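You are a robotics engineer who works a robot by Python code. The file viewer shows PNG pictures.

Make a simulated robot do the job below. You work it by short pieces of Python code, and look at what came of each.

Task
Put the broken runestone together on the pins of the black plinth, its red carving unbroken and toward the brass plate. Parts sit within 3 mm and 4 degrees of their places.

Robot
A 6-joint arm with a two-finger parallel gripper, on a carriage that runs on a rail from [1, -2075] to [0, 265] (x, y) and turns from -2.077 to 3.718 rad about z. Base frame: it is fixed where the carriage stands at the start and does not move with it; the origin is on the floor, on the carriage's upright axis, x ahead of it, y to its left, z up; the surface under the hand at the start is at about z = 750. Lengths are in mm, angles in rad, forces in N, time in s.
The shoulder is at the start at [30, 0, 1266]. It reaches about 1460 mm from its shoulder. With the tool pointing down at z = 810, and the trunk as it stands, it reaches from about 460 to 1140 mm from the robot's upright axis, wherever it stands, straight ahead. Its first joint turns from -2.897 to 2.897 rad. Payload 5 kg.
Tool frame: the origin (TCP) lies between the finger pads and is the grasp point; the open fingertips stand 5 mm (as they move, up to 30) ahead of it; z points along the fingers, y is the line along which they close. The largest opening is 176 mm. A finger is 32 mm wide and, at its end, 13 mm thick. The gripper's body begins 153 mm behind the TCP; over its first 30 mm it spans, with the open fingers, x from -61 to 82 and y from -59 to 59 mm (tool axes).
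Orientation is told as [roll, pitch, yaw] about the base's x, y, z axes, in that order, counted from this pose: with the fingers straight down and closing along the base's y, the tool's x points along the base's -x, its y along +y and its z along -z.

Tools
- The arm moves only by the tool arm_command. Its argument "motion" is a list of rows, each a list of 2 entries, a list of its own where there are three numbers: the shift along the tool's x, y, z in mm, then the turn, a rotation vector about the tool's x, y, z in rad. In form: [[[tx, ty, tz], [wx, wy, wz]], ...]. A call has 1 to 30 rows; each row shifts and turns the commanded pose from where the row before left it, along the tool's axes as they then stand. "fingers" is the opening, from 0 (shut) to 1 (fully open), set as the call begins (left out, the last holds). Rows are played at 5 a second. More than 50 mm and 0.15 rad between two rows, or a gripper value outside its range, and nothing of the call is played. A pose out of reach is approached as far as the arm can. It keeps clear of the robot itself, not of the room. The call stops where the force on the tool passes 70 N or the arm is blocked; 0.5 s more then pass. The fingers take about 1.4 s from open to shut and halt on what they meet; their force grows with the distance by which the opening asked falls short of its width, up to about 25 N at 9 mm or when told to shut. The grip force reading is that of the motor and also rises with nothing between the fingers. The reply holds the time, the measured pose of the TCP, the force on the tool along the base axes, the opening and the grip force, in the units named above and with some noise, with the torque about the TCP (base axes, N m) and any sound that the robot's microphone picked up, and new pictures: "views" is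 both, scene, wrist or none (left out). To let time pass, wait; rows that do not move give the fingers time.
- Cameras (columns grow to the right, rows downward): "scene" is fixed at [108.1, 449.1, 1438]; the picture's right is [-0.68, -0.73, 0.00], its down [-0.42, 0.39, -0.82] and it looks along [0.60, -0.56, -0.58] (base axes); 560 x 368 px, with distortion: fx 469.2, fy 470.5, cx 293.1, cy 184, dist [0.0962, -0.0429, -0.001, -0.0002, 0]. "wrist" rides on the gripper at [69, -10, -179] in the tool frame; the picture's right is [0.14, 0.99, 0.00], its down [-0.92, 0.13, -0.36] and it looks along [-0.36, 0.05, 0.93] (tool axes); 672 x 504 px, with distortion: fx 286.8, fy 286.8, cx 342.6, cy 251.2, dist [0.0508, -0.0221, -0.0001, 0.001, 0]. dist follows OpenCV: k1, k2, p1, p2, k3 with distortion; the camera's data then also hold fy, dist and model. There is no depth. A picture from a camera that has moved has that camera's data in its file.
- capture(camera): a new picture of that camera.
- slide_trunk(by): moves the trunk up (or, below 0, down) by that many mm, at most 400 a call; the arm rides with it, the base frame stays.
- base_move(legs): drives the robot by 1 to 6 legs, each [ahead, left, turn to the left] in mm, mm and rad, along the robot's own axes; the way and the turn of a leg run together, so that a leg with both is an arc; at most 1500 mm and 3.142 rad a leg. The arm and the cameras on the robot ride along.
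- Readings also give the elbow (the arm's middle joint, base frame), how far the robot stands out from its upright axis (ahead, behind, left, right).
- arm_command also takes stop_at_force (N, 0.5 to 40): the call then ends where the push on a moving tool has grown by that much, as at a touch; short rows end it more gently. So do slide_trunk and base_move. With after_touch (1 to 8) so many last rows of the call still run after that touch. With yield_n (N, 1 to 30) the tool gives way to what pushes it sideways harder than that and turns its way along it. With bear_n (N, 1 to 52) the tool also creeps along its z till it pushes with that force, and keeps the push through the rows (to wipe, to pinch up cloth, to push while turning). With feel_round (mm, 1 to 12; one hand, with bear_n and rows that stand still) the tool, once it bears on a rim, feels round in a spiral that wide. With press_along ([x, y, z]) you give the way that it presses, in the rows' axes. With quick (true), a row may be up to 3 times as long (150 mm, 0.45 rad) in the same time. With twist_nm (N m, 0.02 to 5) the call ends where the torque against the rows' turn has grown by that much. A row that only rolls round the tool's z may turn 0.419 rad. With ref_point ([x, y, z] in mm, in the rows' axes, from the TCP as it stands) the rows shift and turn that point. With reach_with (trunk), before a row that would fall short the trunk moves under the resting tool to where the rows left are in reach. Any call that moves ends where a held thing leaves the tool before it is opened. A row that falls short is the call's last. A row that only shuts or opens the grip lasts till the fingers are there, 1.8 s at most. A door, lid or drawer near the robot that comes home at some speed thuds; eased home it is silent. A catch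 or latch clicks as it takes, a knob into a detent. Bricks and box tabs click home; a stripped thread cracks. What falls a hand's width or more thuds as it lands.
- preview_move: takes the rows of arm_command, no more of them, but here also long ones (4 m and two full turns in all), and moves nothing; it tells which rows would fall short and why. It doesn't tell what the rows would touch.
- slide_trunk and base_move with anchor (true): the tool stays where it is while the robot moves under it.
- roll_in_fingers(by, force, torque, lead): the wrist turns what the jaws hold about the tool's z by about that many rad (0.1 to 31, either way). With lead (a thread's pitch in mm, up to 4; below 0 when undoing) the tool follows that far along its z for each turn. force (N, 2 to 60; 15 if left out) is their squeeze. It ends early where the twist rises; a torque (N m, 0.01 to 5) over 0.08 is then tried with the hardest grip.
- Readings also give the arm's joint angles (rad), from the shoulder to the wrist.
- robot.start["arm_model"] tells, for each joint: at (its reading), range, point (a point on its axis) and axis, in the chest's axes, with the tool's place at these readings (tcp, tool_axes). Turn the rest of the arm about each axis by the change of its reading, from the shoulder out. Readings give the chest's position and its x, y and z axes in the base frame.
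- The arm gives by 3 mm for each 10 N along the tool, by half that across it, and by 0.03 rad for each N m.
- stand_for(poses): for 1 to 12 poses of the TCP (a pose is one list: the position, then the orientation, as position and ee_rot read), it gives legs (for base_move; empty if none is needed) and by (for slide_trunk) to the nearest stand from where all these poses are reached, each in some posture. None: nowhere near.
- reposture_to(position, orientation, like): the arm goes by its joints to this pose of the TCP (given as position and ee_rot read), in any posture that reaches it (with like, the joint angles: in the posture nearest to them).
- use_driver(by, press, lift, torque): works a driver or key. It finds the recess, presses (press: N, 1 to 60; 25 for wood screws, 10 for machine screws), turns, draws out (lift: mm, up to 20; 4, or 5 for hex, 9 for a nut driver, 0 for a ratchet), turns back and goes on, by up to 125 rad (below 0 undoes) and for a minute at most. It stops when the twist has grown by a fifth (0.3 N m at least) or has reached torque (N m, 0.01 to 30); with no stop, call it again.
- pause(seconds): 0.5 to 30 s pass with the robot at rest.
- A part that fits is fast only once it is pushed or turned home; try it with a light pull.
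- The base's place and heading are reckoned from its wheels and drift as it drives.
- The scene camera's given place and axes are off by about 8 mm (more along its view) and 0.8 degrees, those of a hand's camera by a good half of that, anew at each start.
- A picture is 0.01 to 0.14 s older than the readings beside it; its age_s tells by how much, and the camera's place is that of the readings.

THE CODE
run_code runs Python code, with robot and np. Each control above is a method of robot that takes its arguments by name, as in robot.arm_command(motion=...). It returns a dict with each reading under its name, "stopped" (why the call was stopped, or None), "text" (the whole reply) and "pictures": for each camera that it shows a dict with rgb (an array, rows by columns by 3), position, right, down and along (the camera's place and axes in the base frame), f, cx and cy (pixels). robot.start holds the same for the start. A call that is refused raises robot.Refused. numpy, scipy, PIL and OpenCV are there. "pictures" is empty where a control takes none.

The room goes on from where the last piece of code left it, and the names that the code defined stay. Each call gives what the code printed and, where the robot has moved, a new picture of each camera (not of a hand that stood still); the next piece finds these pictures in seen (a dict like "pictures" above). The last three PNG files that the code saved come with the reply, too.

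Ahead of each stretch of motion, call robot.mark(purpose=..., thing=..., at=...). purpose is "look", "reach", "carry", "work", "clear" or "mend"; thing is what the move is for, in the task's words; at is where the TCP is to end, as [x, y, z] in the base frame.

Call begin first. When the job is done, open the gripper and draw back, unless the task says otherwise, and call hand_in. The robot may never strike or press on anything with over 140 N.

Request:
begin()

```text
The code runs in /workdir/runs/start0.
time_s: 0.0
position: [632.5, -590.2, 1086.1]
ee_rot: [0.001, 0.002, -0.001]
wrist_force: [-0.5, -0.3, -0.1]
ft_torque: [0.0, 0.0, -0.02]
gripper_width: 175.8
gripper_force: 0.1
joint angles: [0.775, 0.745, 0.0, 1.592, 0.0, 0.805, -0.775]
elbow: [365.9, -330.1, 1712.0]
trunk travel left (down, up): [-233.0, 117.0]
robot x, y, heading: [0.2, 1.2, 0.003]
stands out: [705.0, 247.0, 495.0, 2305.0]
chest position: [0.4, -0.2, 1266.0]
chest axes: [[1.0, 0.0, 0.0], [0.0, 1.0, 0.0], [0.0, 0.0, 1.0]]
at 0 s; pictures: scene, wrist
```

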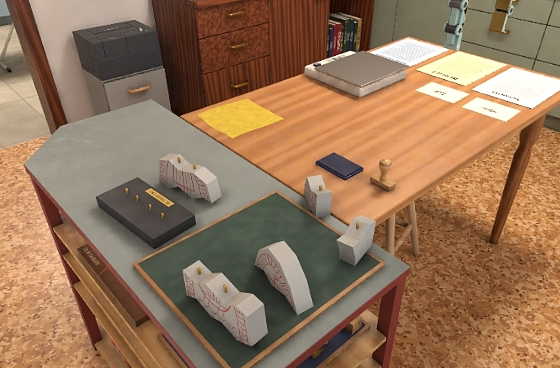

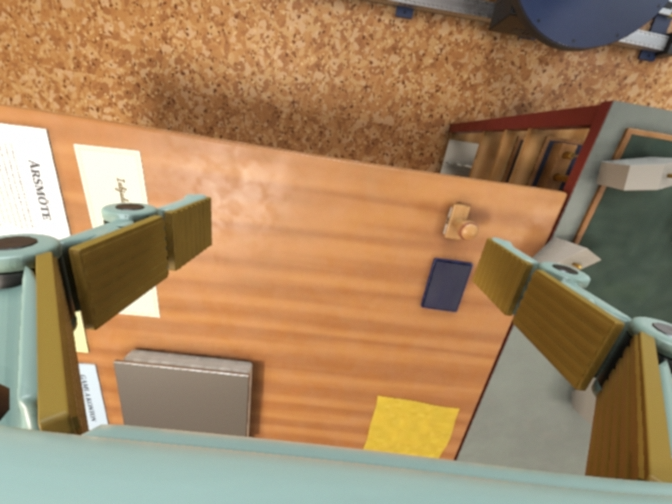

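```python
import cv2, json
from PIL import Image
print(robot.start.keys())
for k,v in robot.start.items():
    if k!='pictures': print(k, v)
for k,p in robot.start['pictures'].items():
    print(k,{a:b for a,b in p.items() if a!='rgb'})
im=robot.start['pictures']['scene']['rgb']
Image.fromarray(im).crop((80,130,420,368)).resize((1360,952),Image.LANCZOS).save('a.png')
print([x for x in dir(robot) if not x.startswith('_')])
```

```text
dict_keys(['stopped', 'text', 'time_s', 'position', 'ee_rot', 'wrist_force', 'ft_torque', 'gripper_width', 'gripper_force', 'joint angles', 'elbow', 'trunk travel left (down, up)', 'robot x, y, heading', 'stands out', 'chest position', 'chest axes', 'pictures', 'arm_model'])
stopped None
text time_s: 0.0
position: [632.5, -590.2, 1086.1]
ee_rot: [0.001, 0.002, -0.001]
wrist_force: [-0.5, -0.3, -0.1]
ft_torque: [0.0, 0.0, -0.02]
gripper_width: 175.8
gripper_force: 0.1
joint angles: [0.775, 0.745, 0.0, 1.592, 0.0, 0.805, -0.775]
elbow: [365.9, -330.1, 1712.0]
trunk travel left (down, up): [-233.0, 117.0]
robot x, y, heading: [0.2, 1.2, 0.003]
stands out: [705.0, 247.0, 495.0, 2305.0]
chest position: [0.4, -0.2, 1266.0]
chest axes: [[1.0, 0.0, 0.0], [0.0, 1.0, 0.0], [0.0, 0.0, 1.0]]
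time_s 0.0
position [632.5, -590.2, 1086.1]
ee_rot [0.001, 0.002, -0.001]
wrist_force [-0.5, -0.3, -0.1]
ft_torque [0.0, 0.0, -0.02]
gripper_width 175.8
gripper_force 0.1
joint angles [0.775, 0.745, 0.0, 1.592, 0.0, 0.805, -0.775]
elbow [365.9, -330.1, 1712.0]
trunk travel left (down, up) [-233.0, 117.0]
robot x, y, heading [0.2, 1.2, 0.003]
stands out [705.0, 247.0, 495.0, 2305.0]
chest position [0.4, -0.2, 1266.0]
chest axes [[1.0, 0.0, 0.0], [0.0, 1.0, 0.0], [0.0, 0.0, 1.0]]
arm_model {'at': [0.7751, 0.74508, 0.0, 1.59157, -0.00017, 0.80495, -0.7751], 'range': [[-2.86234, 2.86234], [-1.46608, 2.05949], [0.0, 0.0], [0.03491, 2.56563], [-2.86234, 2.86234], [-2.00713, 2.00713], [-3.00197, 3.00197]], 'point': [[30.0, 0.0, -178.0], [30.0, 0.0, 0.0], [124.4, -92.5, 143.2], [368.3, -331.4, 446.9], [468.1, -429.2, 375.0], [632.8, -590.5, 153.3], [632.8, -590.5, 83.3]], 'axis': [[0.0, 0.0, -1.0], [0.6998, 0.7144, 0.0], [0.0, 0.0, 0.0], [0.6998, 0.7144, 0.0], [0.5149, -0.5044, -0.6932], [0.6997, 0.7144, -0.0001], [-0.0001, 0.0, -1.0]], 'slides': [False, False, False, False, False, False, False], 'tcp': [632.8, -590.5, -179.7], 'tool_axes': [[-1.0, 0.0, 0.0001], [0.0, 1.0, 0.0], [-0.0001, 0.0, -1.0]]}
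scene {'position': array([ 108.1,  449.1, 1438. ]), 'right': array([-0.6839, -0.7296,  0.    ]), 'down': array([-0.42  ,  0.3936, -0.8177]), 'along': array([ 0.5966, -0.5592, -0.5756]), 'f': 469.2, 'cx': 293.1, 'cy': 184.0, 'fy': 470.5, 'dist': array([ 0.0962, -0.0429, -0.001 , -0.0002,  0.    ]), 'model': 'radial', 'age_s': 0.048}
wrist {'position': array([ 564. , -601.3, 1266.1]), 'right': array([-1.395e-01,  9.902e-01,  9.000e-04]), 'down': array([0.9229, 0.1298, 0.3625]), 'along': array([ 0.3589,  0.0514, -0.9319]), 'f': 286.8, 'cx': 342.6, 'cy': 251.2, 'fy': 286.8, 'dist': array([ 0.0508, -0.0221, -0.0001,  0.001 ,  0.    ]), 'model': 'radial', 'age_s': 0.026}
['Refused', 'start']
at 0 s; pictures: a.png
```

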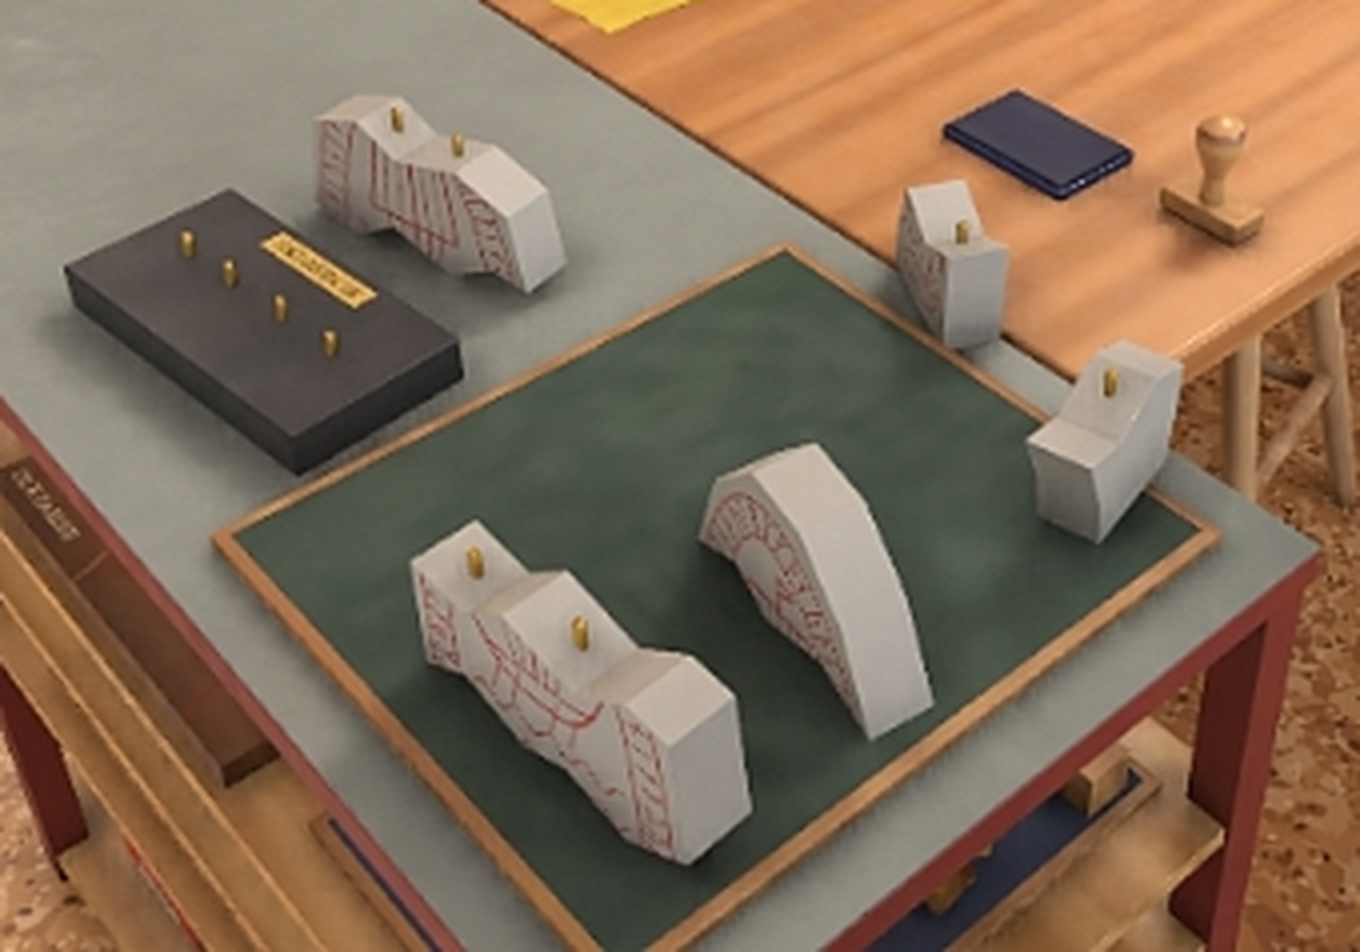

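```python
import numpy as np, cv2
from PIL import Image, ImageDraw
from scipy.spatial.transform import Rotation as Rot
def avg(cam,n=8):
    ims=[]
    for i in range(n):
        r=robot.capture(camera=cam)
        p=r['pictures'][cam]; ims.append(p['rgb'].astype(float))
    q=dict(p); q['rgb']=np.mean(ims,0); q['r']={k:v for k,v in r.items() if k not in('pictures','text')}
    return q
def K(p): return np.array([[p['f'],0,p['cx']],[0,p['fy'],p['cy']],[0,0,1.]])
def CR(p): return np.array([p['right'],p['down'],p['along']]).T
def ray(p,uv):
    u=cv2.undistortPointsIter(np.array(uv,float).reshape(-1,1,2),K(p),np.array(p['dist']),None,None,(3,50,1e-9)).reshape(-1,2)
    d=np.c_[u,np.ones(len(u))]@CR(p).T
    return d/np.linalg.norm(d,axis=1)[:,None]
def onz(p,uv,z):
    d=ray(p,uv); t=(z-p['position'][2])/d[:,2]
    return p['position']+d*t[:,None]
def proj(p,X):
    X=np.array(X,float).reshape(-1,3)
    c=(X-p['position'])@CR(p)
    return cv2.projectPoints(c,np.zeros(3),np.zeros(3),K(p),np.array(p['dist']))[0].reshape(-1,2)
def crop(p,box,s,name,grid=10,gain=1.0,pts=None):
    im=np.clip(p['rgb']*gain,0,255).astype(np.uint8)
    x0,y0,x1,y1=box
    I=Image.fromarray(im).crop(box).resize((int((x1-x0)*s),int((y1-y0)*s)),Image.BICUBIC)
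    d=ImageDraw.Draw(I)
    if grid:
        for x in range((x0//grid+1)*grid,x1,grid):
            X=(x-x0+.5)*s; d.line([X,0,X,8],fill=(255,255,0)); d.text((X+2,8),str(x),fill=(255,255,0))
        for y in range((y0//grid+1)*grid,y1,grid):
            Y=(y-y0+.5)*s; d.line([0,Y,8,Y],fill=(255,255,0)); d.text((10,Y-5),str(y),fill=(255,255,0))
    if pts is not None:
        for u,v in pts:
            X=(u-x0+.5)*s;Y=(v-y0+.5)*s; d.ellipse([X-2,Y-2,X+2,Y+2],fill=(0,255,255))
    I.save(name); return I
S0=avg('scene',16); W0=avg('wrist',8)
crop(S0,(90,140,230,255),9,'a.png',gain=1.2)
crop(S0,(170,230,325,355),8,'b.png',gain=1.2)
crop(S0,(290,165,390,275),10,'c.png',gain=1.2)
print(onz(S0,[(97,197),(153,237),(195,216),(138,177),(225,320),(290,290),(354,250),(318,205),(190,190)],750))
```

```text
[[1105.16066325  163.66673243  750.        ]
 [ 883.84934472  140.31208928  750.        ]
 [ 882.76243216   34.04700576  750.        ]
 [1117.0310461    50.95522464  750.        ]
 [ 596.18216683  159.06036683  750.        ]
 [ 567.49436212   26.65026696  750.        ]
 [ 556.16536331 -147.73845332  750.        ]
 [ 716.84394332 -203.21798309  750.        ]
 [ 977.85595875  -14.17373312  750.        ]]
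at 0 s; pictures: a.png, b.png, c.png
```

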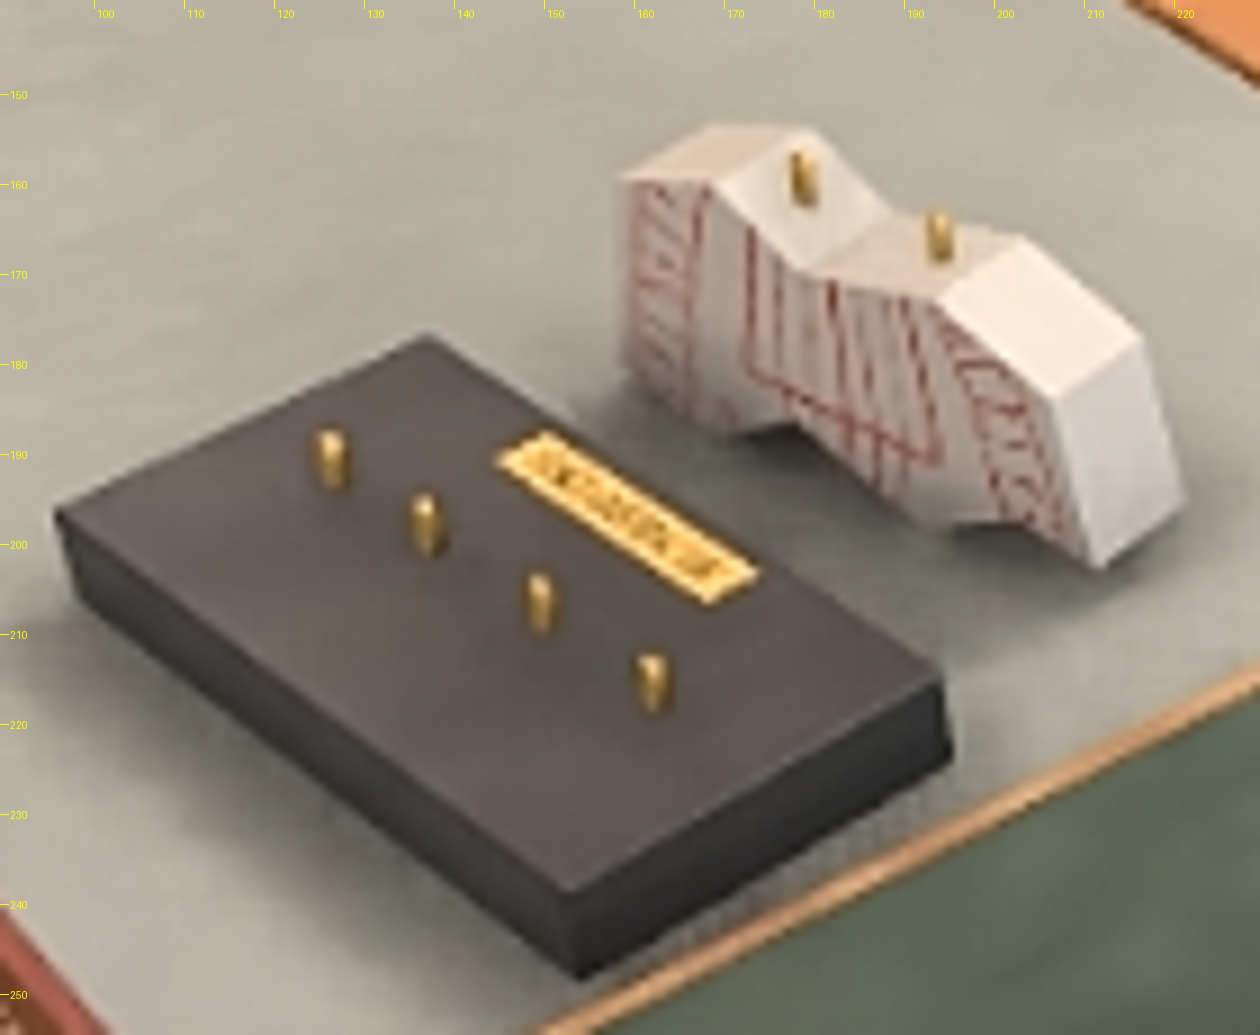

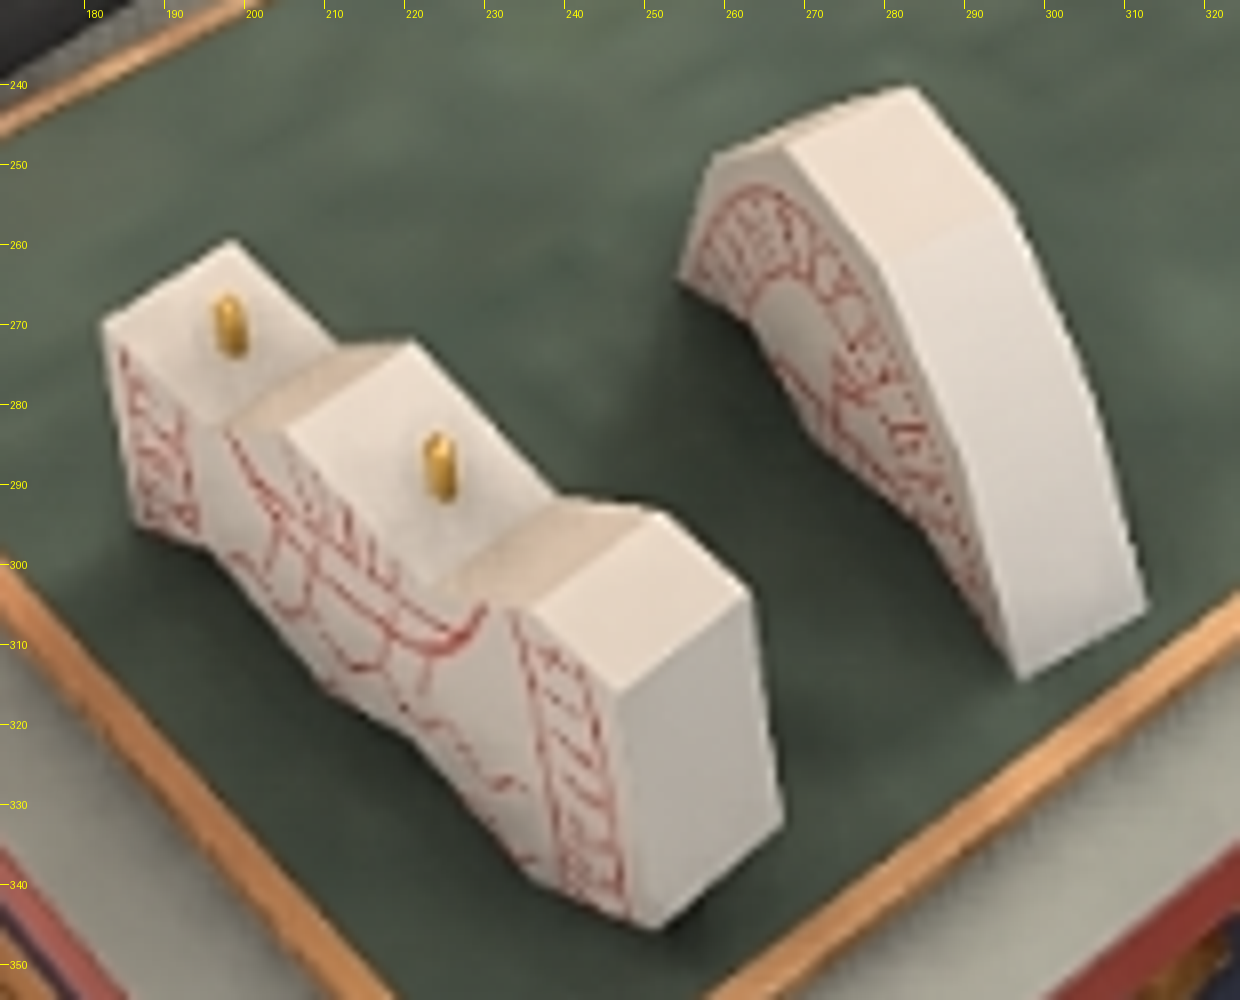

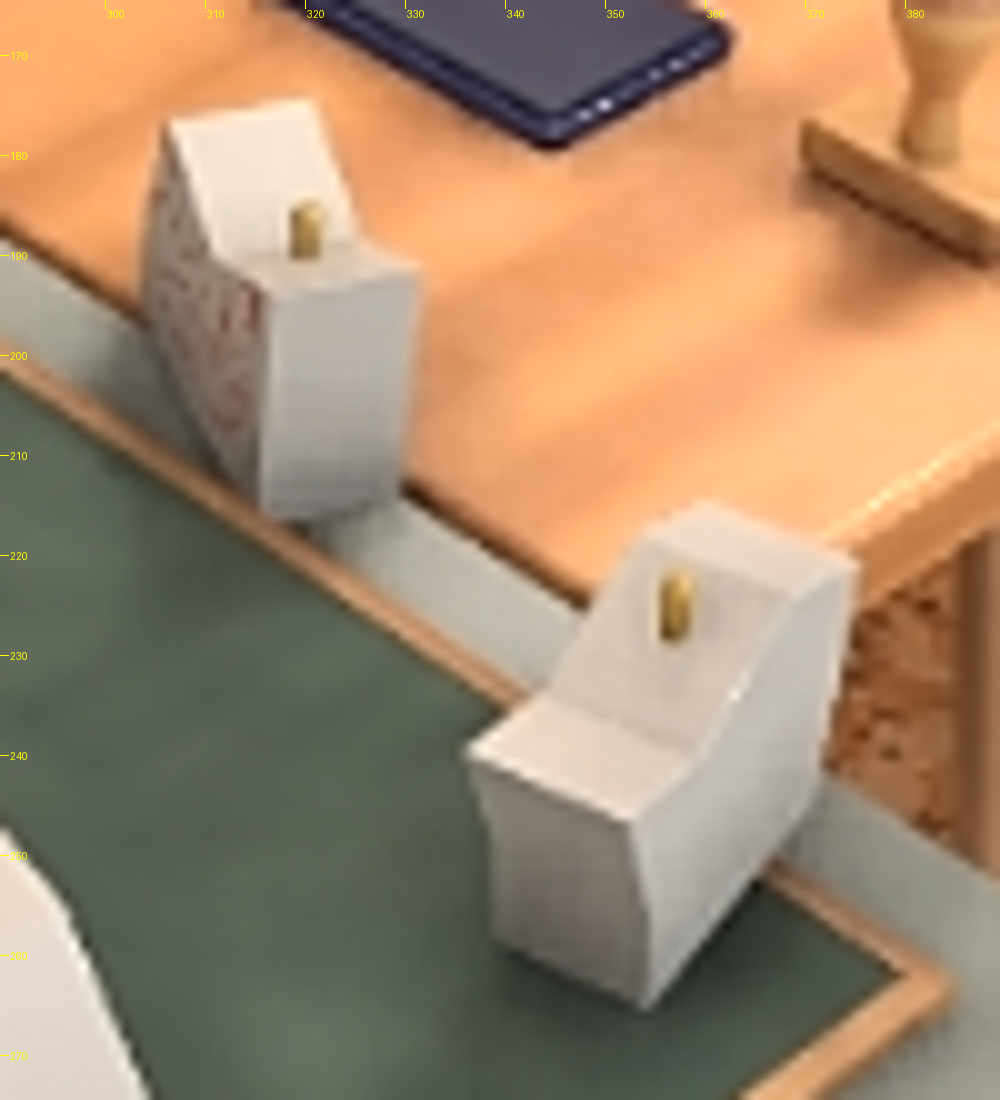

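```python
crop(W0,(520,85,672,320),5,'a.png',gain=1.1)
crop(S0,(0,80,420,368),3,'b.png',gain=1.1,grid=20)
print(W0['r'])
```

```text
{'stopped': None, 'taken': ''}
at 0 s; pictures: a.png, b.png
```

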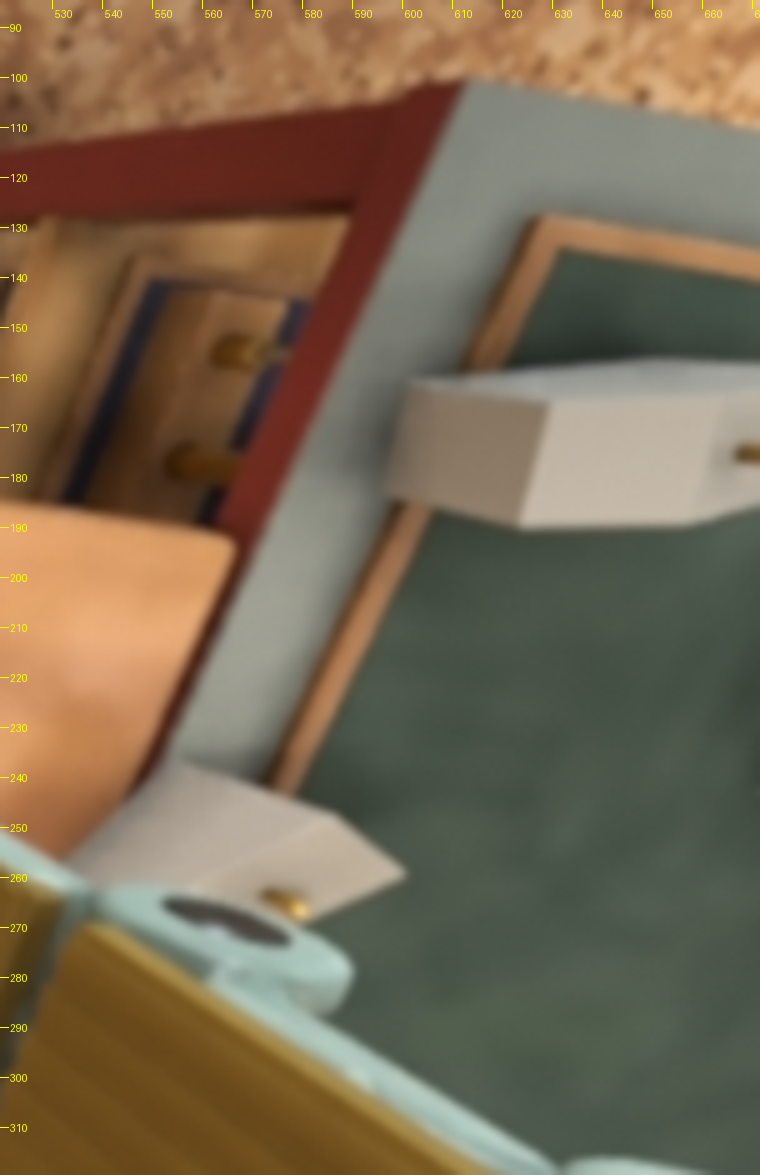

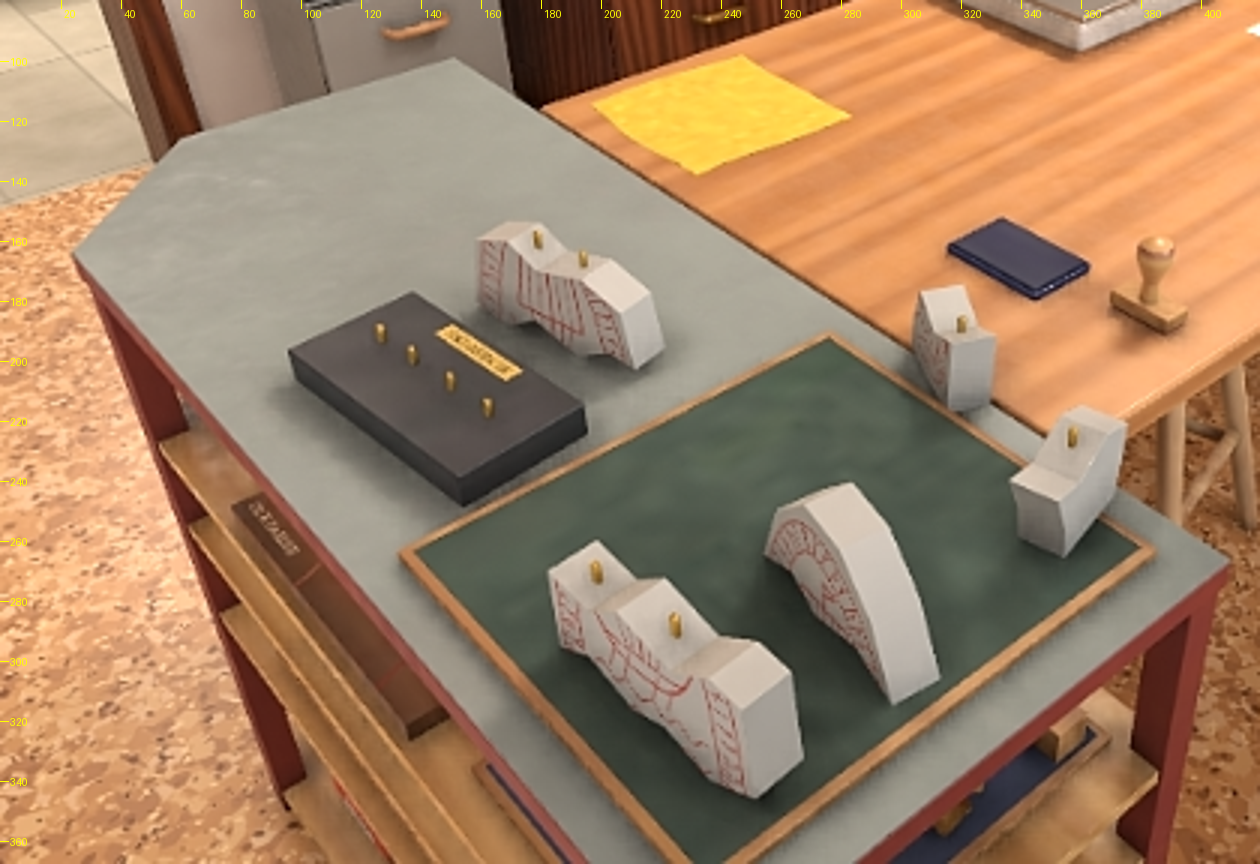

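```python
def tri(obs):
    A=np.zeros((3,3));b=np.zeros(3);L=[]
    for p,uv in obs:
        d=ray(p,[uv])[0];M=np.eye(3)-np.outer(d,d);A+=M;b+=M@p['position'];L.append((M,p['position']))
    X=np.linalg.solve(A,b)
    return X,[round(float(np.linalg.norm(M@(X-c))),1) for M,c in L]
np.set_printoptions(precision=2,suppress=True,linewidth=160)
print('cart corner',tri([(S0,(409.5,267)),(W0,(613.5,100))]))
print('tray corner',tri([(S0,(385,262.7)),(W0,(627,127.3))]))
print('B corner',tri([(S0,(375.3,221.2)),(W0,(629.7,164.6))]))
print('B corner',tri([(S0,(360,214.6)),(W0,(623.6,190))]))
print('A corner',tri([(S0,(316.5,193.7)),(W0,(601,259.2))]))
print('A corner',tri([(S0,(331.6,191.2)),(W0,(586.5,247.5))]))
print('A pin',tri([(S0,(320.3,185)),(W0,(580,266.5))]))
```

```text
cart corner (array([ 450.27, -190.94,  750.34]), [2.9, 2.9])
tray corner (array([ 486.22, -157.76,  758.26]), [2.2, 2.2])
B corner (array([ 540.86, -184.08,  819.61]), [3.4, 3.4])
B corner (array([ 576.01, -176.72,  820.88]), [4.0, 4.0])
A corner (array([ 686.62, -160.84,  823.63]), [3.2, 3.2])
A corner (array([ 670.48, -192.2 ,  823.41]), [3.4, 3.4])
A pin (array([ 703.  , -189.55,  825.01]), [3.4, 3.4])
at 0 s; pictures: none, as the robot has not moved
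```

```python
from scipy.optimize import least_squares
def cp(pts,o,s): return np.array(pts,float)/s-0.5+np.array(o)
def rough(front,back,pairs,zg,yaw0,T0=38,fixT=None):
    # front: px list; back: px list; pairs: index in front for each back
    n=len(front)
    P0=onz(S0,front,zg+30).mean(0)
    def pts(v):
        off,yaw,T=v[:3]
        e=np.array([np.cos(yaw),np.sin(yaw),0]); nn=np.array([-np.sin(yaw),np.cos(yaw),0])
        d=ray(S0,front); t=((P0+off*nn-S0['position'])@nn)/(d@nn)
        F=S0['position']+d*t[:,None]
        return F,F-T*nn,e,nn
    def res(v):
        F,B,e,nn=pts(v)
        return np.r_[(proj(S0,B[pairs])-back).ravel(),F[:,2].min()-zg]
    s=least_squares(res,[0,yaw0,T0]);F,B,e,nn=pts(s.x)
    print('yaw deg',np.degrees(s.x[1]),'T',s.x[2],'rms',np.sqrt(np.mean(s.fun**2)),'centre',(F.mean(0)+B.mean(0))/2)
    print(np.c_[(F-F.mean(0))@e,F[:,2]-zg].T)
    return F,B
o=(170,230)
Cf=cp([(100,322),(222,425),(290,428),(435,585),(535,608),(617,697),(655,930),(535,880),(412,740),(325,692),(212,550),(137,527)],o,8)
Cb=cp([(232,238),(338,343),(412,340),(558,495),(660,510),(750,593),(785,822)],o,8)
rC=rough(Cf,Cb,list(range(7)),753,0)
Ef=cp([(677,278),(712,158),(780,145),(878,265),(965,460),(1020,683),(920,530),(812,437),(750,323)],o,8)
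Eb=cp([(912,85),(1015,205),(1095,395),(1150,607)],o,8)
rE=rough(Ef,Eb,[2,3,4,5],753,0)
o=(90,140)
Df=cp([(618,178),(710,180),(808,275),(937,300),(1055,400),(1098,572),(1020,523),(930,528),(797,423),(715,436),(620,365)],o,9)
Db=cp([(715,125),(808,127),(897,215),(1022,235),(1142,337),(1188,502)],o,9)
rD=rough(Df,Db,list(range(6)),750,0)
pl=cp([(52,513),(428,332),(942,672),(568,892)],o,9)
for z in (770,775,780): print(z,onz(S0,pl,z)[:,:2].ravel())
print(onz(S0,cp([(78,598),(582,982),(955,757)],o,9),750))
print(onz(S0,cp([(334,482),(428,548),(541,625),(654,705)],o,9),776))
```

```text
yaw deg 3.464767876949382 T 34.59271903126259 rms 0.6000032131024974 centre [599.94 156.17 796.58]
[[ 90.78  46.06  19.08 -27.16 -60.61 -84.47 -90.85 -51.38 -11.64  20.37  58.91  90.91]
 [ 67.53  67.07  85.83  73.4   93.13  86.45  20.12   0.    11.47   0.56  17.18   0.28]]
yaw deg -9.296409371982849 T 36.24060148862624 rms 0.3319859697636877 centre [588.15  29.52 788.23]
[[ 75.66  53.35  19.87 -22.26 -57.35 -79.49 -38.25  10.08  38.39]
 [ -0.    58.4   88.37  84.64  53.85   2.06  13.41   0.87  15.45]]
yaw deg 13.854313668892848 T 34.61765626512041 rms 0.3767501774207276 centre [971.43 -11.02 789.82]
[[ 74.59  38.2    6.83 -39.89 -77.38 -84.95 -58.7  -24.38  21.04  55.31  89.32]
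 [ 77.62  89.55  70.95  80.14  63.11  10.92  16.27   0.63  17.72  -0.    11.08]]
770 [1080.75  173.98 1091.75   62.9   867.06   43.82  857.31  152.43]
775 [1073.47  176.03 1084.39   65.79  861.38   46.85  851.7   154.65]
780 [1066.19  178.09 1077.03   68.68  855.7    49.89  846.09  156.87]
[[1069.59  177.09  750.  ]
 [ 849.28  157.04  750.  ]
 [ 858.75   48.26  750.  ]]
[[1035.71  118.03  776.  ]
 [ 993.01  114.34  776.  ]
 [ 944.69  109.57  776.  ]
 [ 897.45  105.57  776.  ]]
at 0 s; pictures: none, as the robot has not moved
```

```python
o=(290,165)
Bf=cp([(858,567),(790,595),(697,757),(632,822),(648,905),(645,1008),(815,795)],o,10)
Bb=cp([(703,500),(637,538),(545,695),(465,748),(492,825),(492,937)],o,10)
rB=rough(Bf,Bb,list(range(6)),753,np.radians(101.9))
print(rB[0])
Af=cp([(165,122),(213,257),(270,292),(260,520),(160,350),(140,275)],o,10)
Ab=cp([(310,100),(358,238),(423,268),(400,503)],o,10)
rA=rough(Af,Ab,list(range(4)),753,np.radians(-27))
print(rA[0])
crop(S0,(295,168,340,222),20,'a.png',gain=1.2,grid=5)
crop(S0,(330,208,385,272),16,'b.png',gain=1.2,grid=5)
```

```text
yaw deg 102.02927229230173 T 35.70090561528066 rms 0.49285413265386 centre [ 548.32 -135.33  794.06]
[[-53.68 -20.27  16.16  43.07  32.07  28.67 -46.01]
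 [ 59.5   74.93  58.45  61.54  31.08  -0.     1.93]]
[[ 542.04 -191.55  812.5 ]
 [ 535.08 -158.88  827.93]
 [ 527.49 -123.25  811.45]
 [ 521.88  -96.93  814.54]
 [ 524.17 -107.69  784.08]
 [ 524.88 -111.02  753.  ]
 [ 540.45 -184.05  754.93]]
yaw deg -29.624226619873244 T 34.31662241451936 rms 0.3280359923602946 centre [ 712.46 -192.16  791.55]
[[ 32.94 -10.33 -55.42 -53.92  33.51  53.21]
 [ 67.02  58.59  80.96  16.3   -0.     8.45]]
[[ 749.57 -193.53  820.02]
 [ 711.96 -172.14  811.59]
 [ 672.77 -149.85  833.96]
 [ 674.07 -150.59  769.3 ]
 [ 750.08 -193.81  753.  ]
 [ 767.2  -203.55  761.45]]
at 0 s; pictures: a.png, b.png
```

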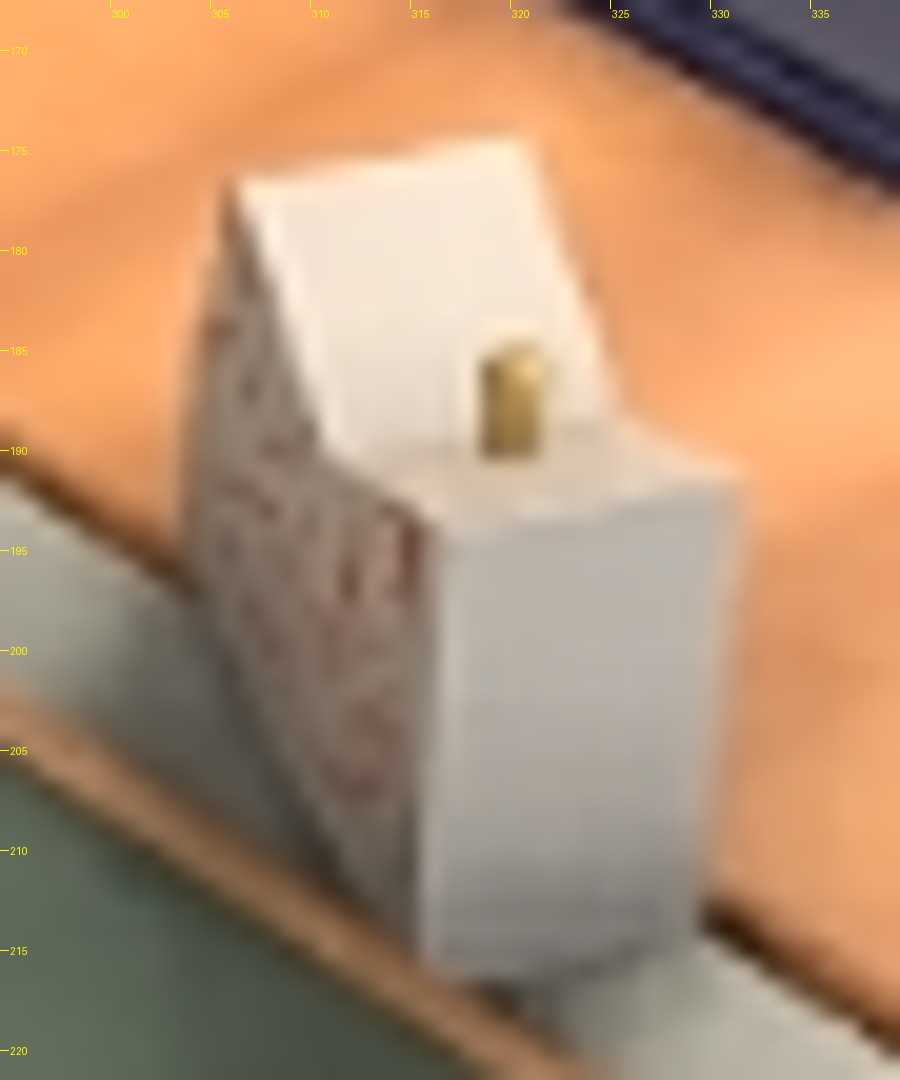

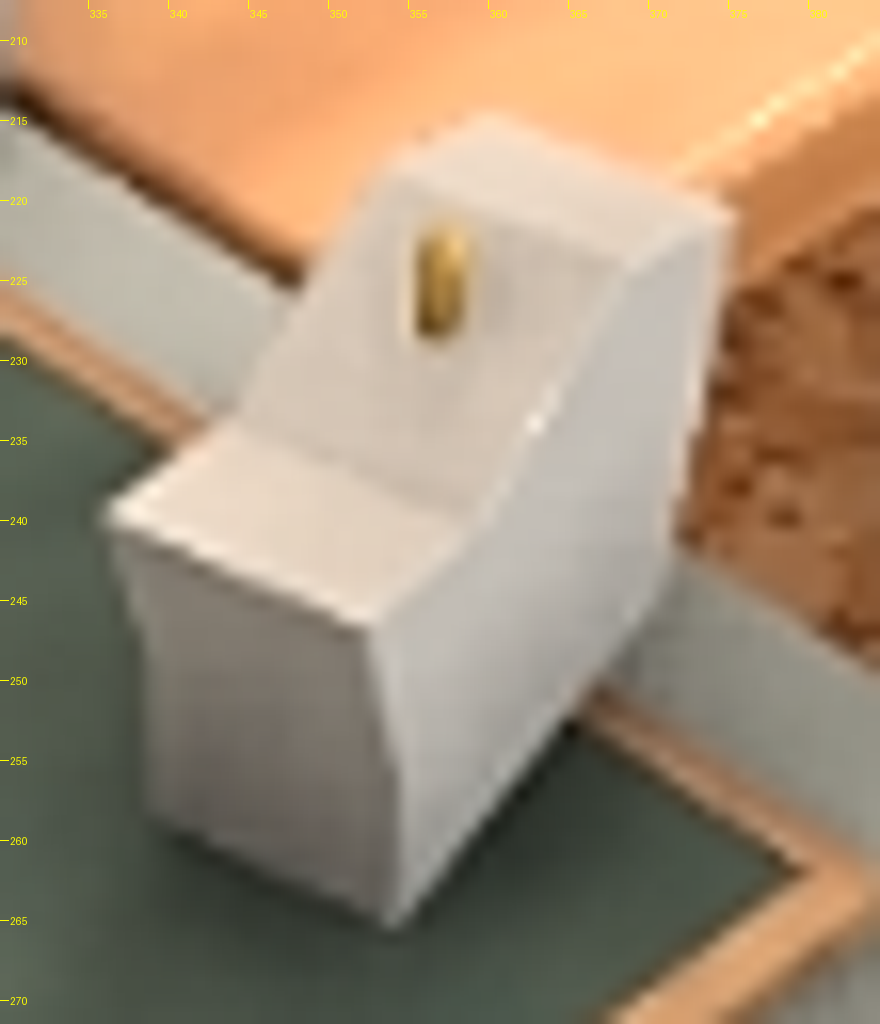

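```python
R0=np.diag([-1.,1,-1])
def Rrpy(rpy): return Rot.from_euler('xyz',rpy).as_matrix()@R0
def Ryaw(deg,tilt=0,roll=0):
    # yaw about base z, then tilt about the tool's y, roll about the tool's x (deg)
    return Rot.from_euler('z',deg,degrees=True).as_matrix()@R0@Rot.from_euler('y',tilt,degrees=True).as_matrix()@Rot.from_euler('x',roll,degrees=True).as_matrix()
def avg(cam,n=8):
    ps=[robot.capture(camera=cam)['pictures'][cam] for i in range(n)]
    q=dict(ps[-1]); q['rgb']=np.mean([p['rgb'].astype(float) for p in ps],0)
    q['pos_sd']=np.std([p['position'] for p in ps],0); q['al_sd']=np.std([p['along'] for p in ps],0)
    for k in('position','right','down','along'): q[k]=np.mean([p[k] for p in ps],0)
    U,_,Vt=np.linalg.svd(CR(q)); M=U@Vt
    q['right'],q['down'],q['along']=M.T
    q['cam']=cam
    return q
W0=avg('wrist',12); S0['cam']='scene'
print(W0['position'],W0['pos_sd'],W0['al_sd']*1000)
CMD={'p':np.array([632.8,-590.5,1086.3]),'R':Ryaw(0)}
def rows_from(poses,p=None,R=None):
    p=CMD['p'].copy() if p is None else p; R=CMD['R'].copy() if R is None else R
    rows=[]
    for q,Q in poses:
        rows.append([(R.T@(q-p)).tolist(),Rot.from_matrix(R.T@Q).as_rotvec().tolist()]); p,R=q,Q
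    return rows
print(robot.preview_move(motion=rows_from([(np.array([670,-400,1050.]),Ryaw(65)),(np.array([700,-280,990.]),Ryaw(110)),(np.array([712,-192,900.]),Ryaw(151)),(np.array([712,-192,800.]),Ryaw(151)),(np.array([800,-50,950.]),Ryaw(80)),(np.array([1010,115,900.]),Ryaw(5)),(np.array([965,110,1100.]),Ryaw(5))]))['text'])
```

```text
[ 564.  -601.3 1266.1] [0. 0. 0.] [0. 0. 0.]
every row is in reach
at 0 s; pictures: scene, wrist
```

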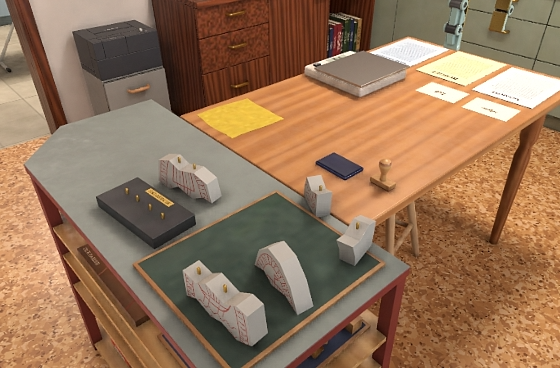

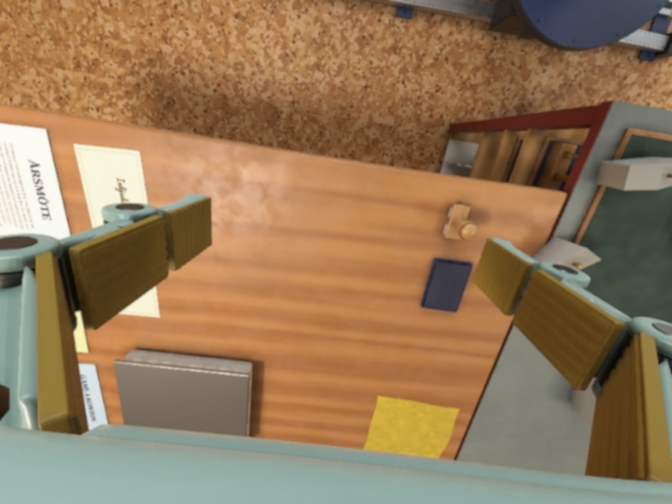

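```python
from scipy.spatial.transform import Slerp
from scipy.interpolate import PchipInterpolator
LOG=[]
def pose_of(r): return np.array(r['position'],float),Rrpy(r['ee_rot'])
def path(wps,step=40,rstep=0.135,ease=True):
    # wps: list of (pos, (yaw,tilt,roll) deg); smooth path from the commanded pose
    P=[CMD['p']]+[np.array(w[0],float) for w in wps]; A=[np.array(CMD['a'],float)]+[np.array(w[1],float) for w in wps]
    P=np.array(P);A=np.array(A)
    c=np.r_[0,np.cumsum(np.maximum(np.linalg.norm(np.diff(P,axis=0),axis=1)/step,np.radians(np.linalg.norm(np.diff(A,axis=0),axis=1))/rstep)+1e-6)]
    f=PchipInterpolator(c,np.c_[P,A]) if len(P)>2 else (lambda t:np.array([np.interp(t,c,x) for x in np.c_[P,A].T]).T)
    tt=np.linspace(0,c[-1],600); Y=f(tt)
    L=np.r_[0,np.cumsum(np.maximum(np.linalg.norm(np.diff(Y[:,:3],axis=0),axis=1)/step,np.radians(np.linalg.norm(np.diff(Y[:,3:],axis=0),axis=1))/rstep)+1e-9)]
    n=max(1,int(np.ceil(L[-1]+(0.9 if ease and L[-1]>1.5 else 0))))
    w=np.ones(n)
    if ease and n>2: w[0]=w[-1]=0.55
    s=np.cumsum(w)/w.sum()*L[-1]
    Y=f(np.interp(s,L,tt))
    return [(y[:3],y[3:]) for y in Y]
def go(wps,fingers=None,step=40,rstep=0.135,hold=0,ease=True,**kw):
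    ps=path(wps,step,rstep,ease)
    rows=rows_from([(p,Ryaw(*a)) for p,a in ps])+[[[0,0,0],[0,0,0]]]*hold
    a=dict(motion=rows,**kw)
    if fingers is not None: a['fingers']=fingers
    r=robot.arm_command(**a)
    CMD['p']=ps[-1][0].copy();CMD['a']=ps[-1][1].copy();CMD['R']=Ryaw(*CMD['a'])
    p,R=pose_of(r)
    print(len(rows),'rows; stopped',r['stopped'],'| pos',p,'err',p-CMD['p'],'rot err deg',np.degrees(Rot.from_matrix(R@CMD['R'].T).as_rotvec()),'| F',r['wrist_force'],'T',r['ft_torque'],'w',r['gripper_width'],r['gripper_force'],'j',r['joint angles'])
    LOG.append(r); return r
CMD['a']=np.zeros(3)
V={}
def view(name,r,n=8):
    q=avg('wrist',n); q['tcp'],q['Rt']=pose_of(r); q['cmdp']=CMD['p'].copy(); q['cmdR']=CMD['R'].copy(); q['read']={k:v for k,v in r.items() if k!='pictures'}; V[name]=q; return q
W0['tcp'],W0['Rt']=pose_of(robot.start); V['w0']=W0
robot.mark(purpose='reach',thing='right foot piece of the runestone',at=[712,-190,800])
r=go([((700,-290,965),(78,0,0))])
print(r['text'])
q=view('w1',r); crop(q,(0,0,672,504),2,'a.png',grid=50)
```

```text
11 rows; stopped None | pos [ 701.5 -290.2  965.2] err [ 1.5 -0.2  0.2] rot err deg [-0.38 -0.15  0.15] | F [1.7, 0.0, 0.1] T [-0.02, 0.0, 0.0] w 175.8 0.1 j [0.405, 0.77, 0.0, 1.922, -0.014, 0.449, -1.756]
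time_s: 2.7
position: [701.5, -290.2, 965.2]
ee_rot: [-0.004, 0.006, 1.364]
wrist_force: [1.7, 0.0, 0.1]
ft_torque: [-0.02, 0.0, 0.0]
gripper_width: 175.8
gripper_force: 0.1
joint angles: [0.405, 0.77, 0.0, 1.922, -0.014, 0.449, -1.756]
elbow: [478.5, -189.2, 1702.9]
joints allow a turn about the tool's z of: [4.712, -1.222]
trunk travel left (down, up): [-233.0, 117.0]
robot x, y, heading: [0.2, 1.2, 0.003]
stands out: [820.0, 247.0, 495.0, 2305.0]
chest position: [0.4, -0.3, 1266.0]
chest axes: [[1.0, -0.0001, 0.0], [0.0001, 1.0, 0.0001], [0.0, -0.0001, 1.0]]
at 3 s; pictures: scene, wrist, a.png
```

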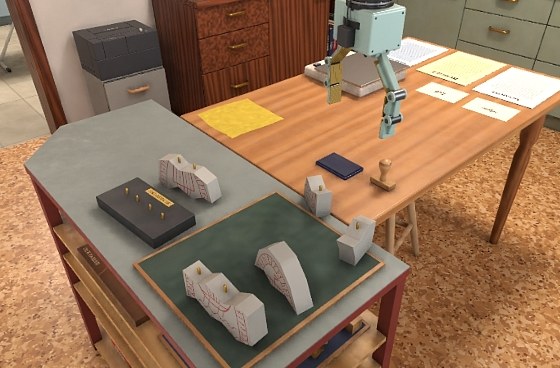

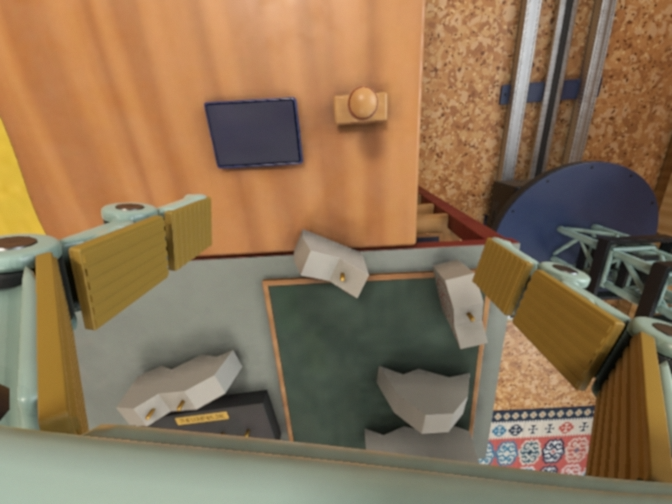

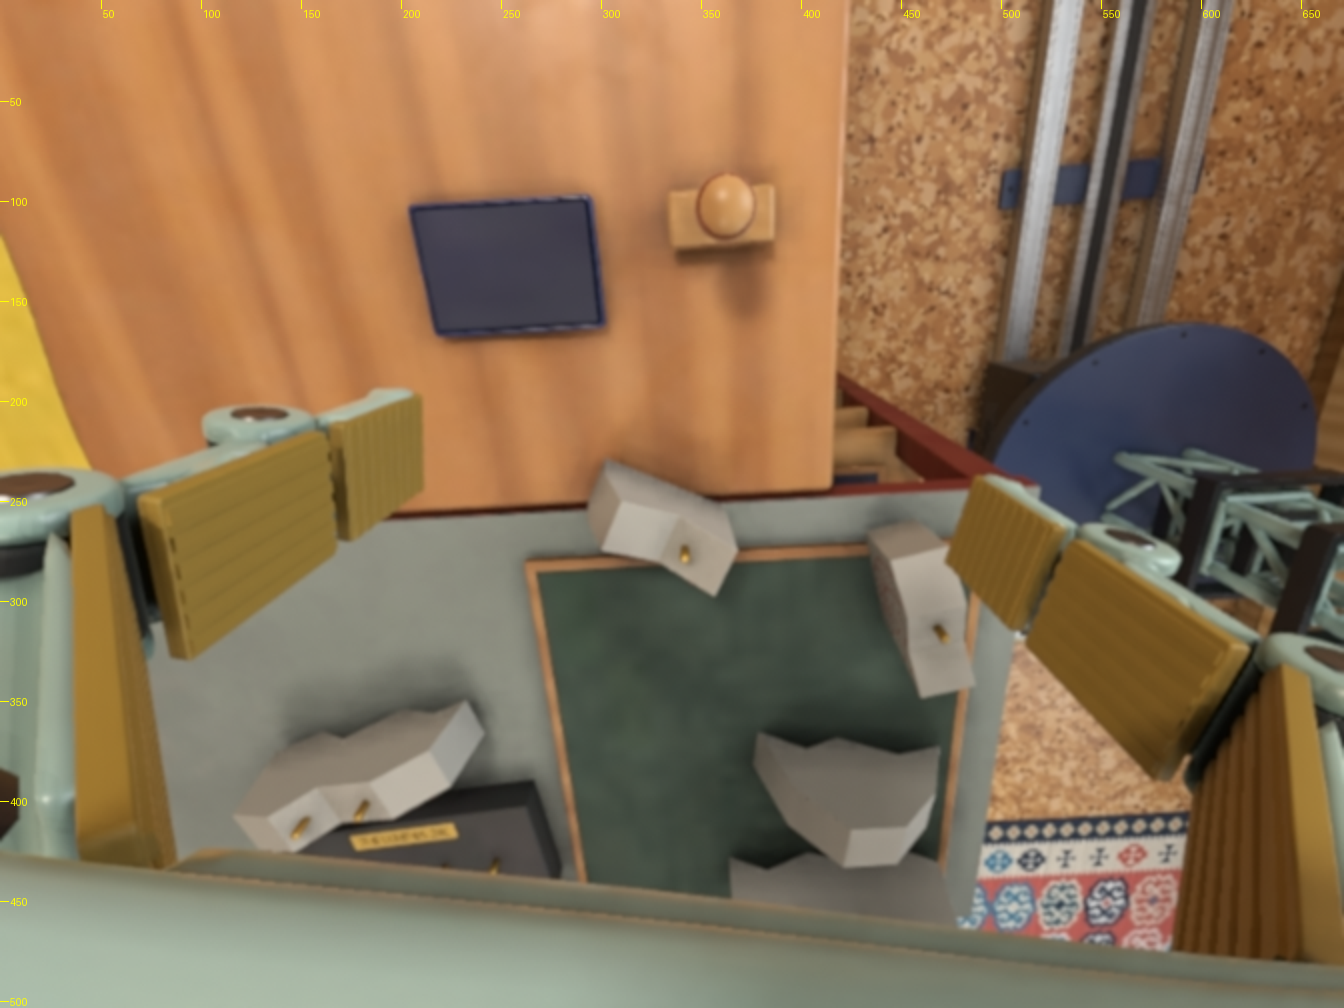

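```python
q=V['w1']; print(q['position'],q['pos_sd'], q['Rt'].T@(q['position']-q['tcp']), W0['Rt'].T@(W0['position']-W0['tcp']))
print(q['Rt'].T@CR(q)); print(W0['Rt'].T@CR(W0))
crop(q,(280,220,380,305),12,'a.png',gain=1.2)
crop(q,(365,250,500,445),6,'b.png',gain=1.3)
crop(q,(105,335,295,445),7,'c.png',gain=1.3)
```

```text
[ 696.1 -358.3 1144.8] [0. 0. 0.] [  68.83   -9.41 -179.15] [  68.85  -10.99 -179.87]
[[ 0.14 -0.92 -0.36]
 [ 0.99  0.13  0.05]
 [-0.   -0.36  0.93]]
[[ 0.14 -0.92 -0.36]
 [ 0.99  0.13  0.05]
 [ 0.   -0.36  0.93]]
at 3 s; pictures: a.png, b.png, c.png
```

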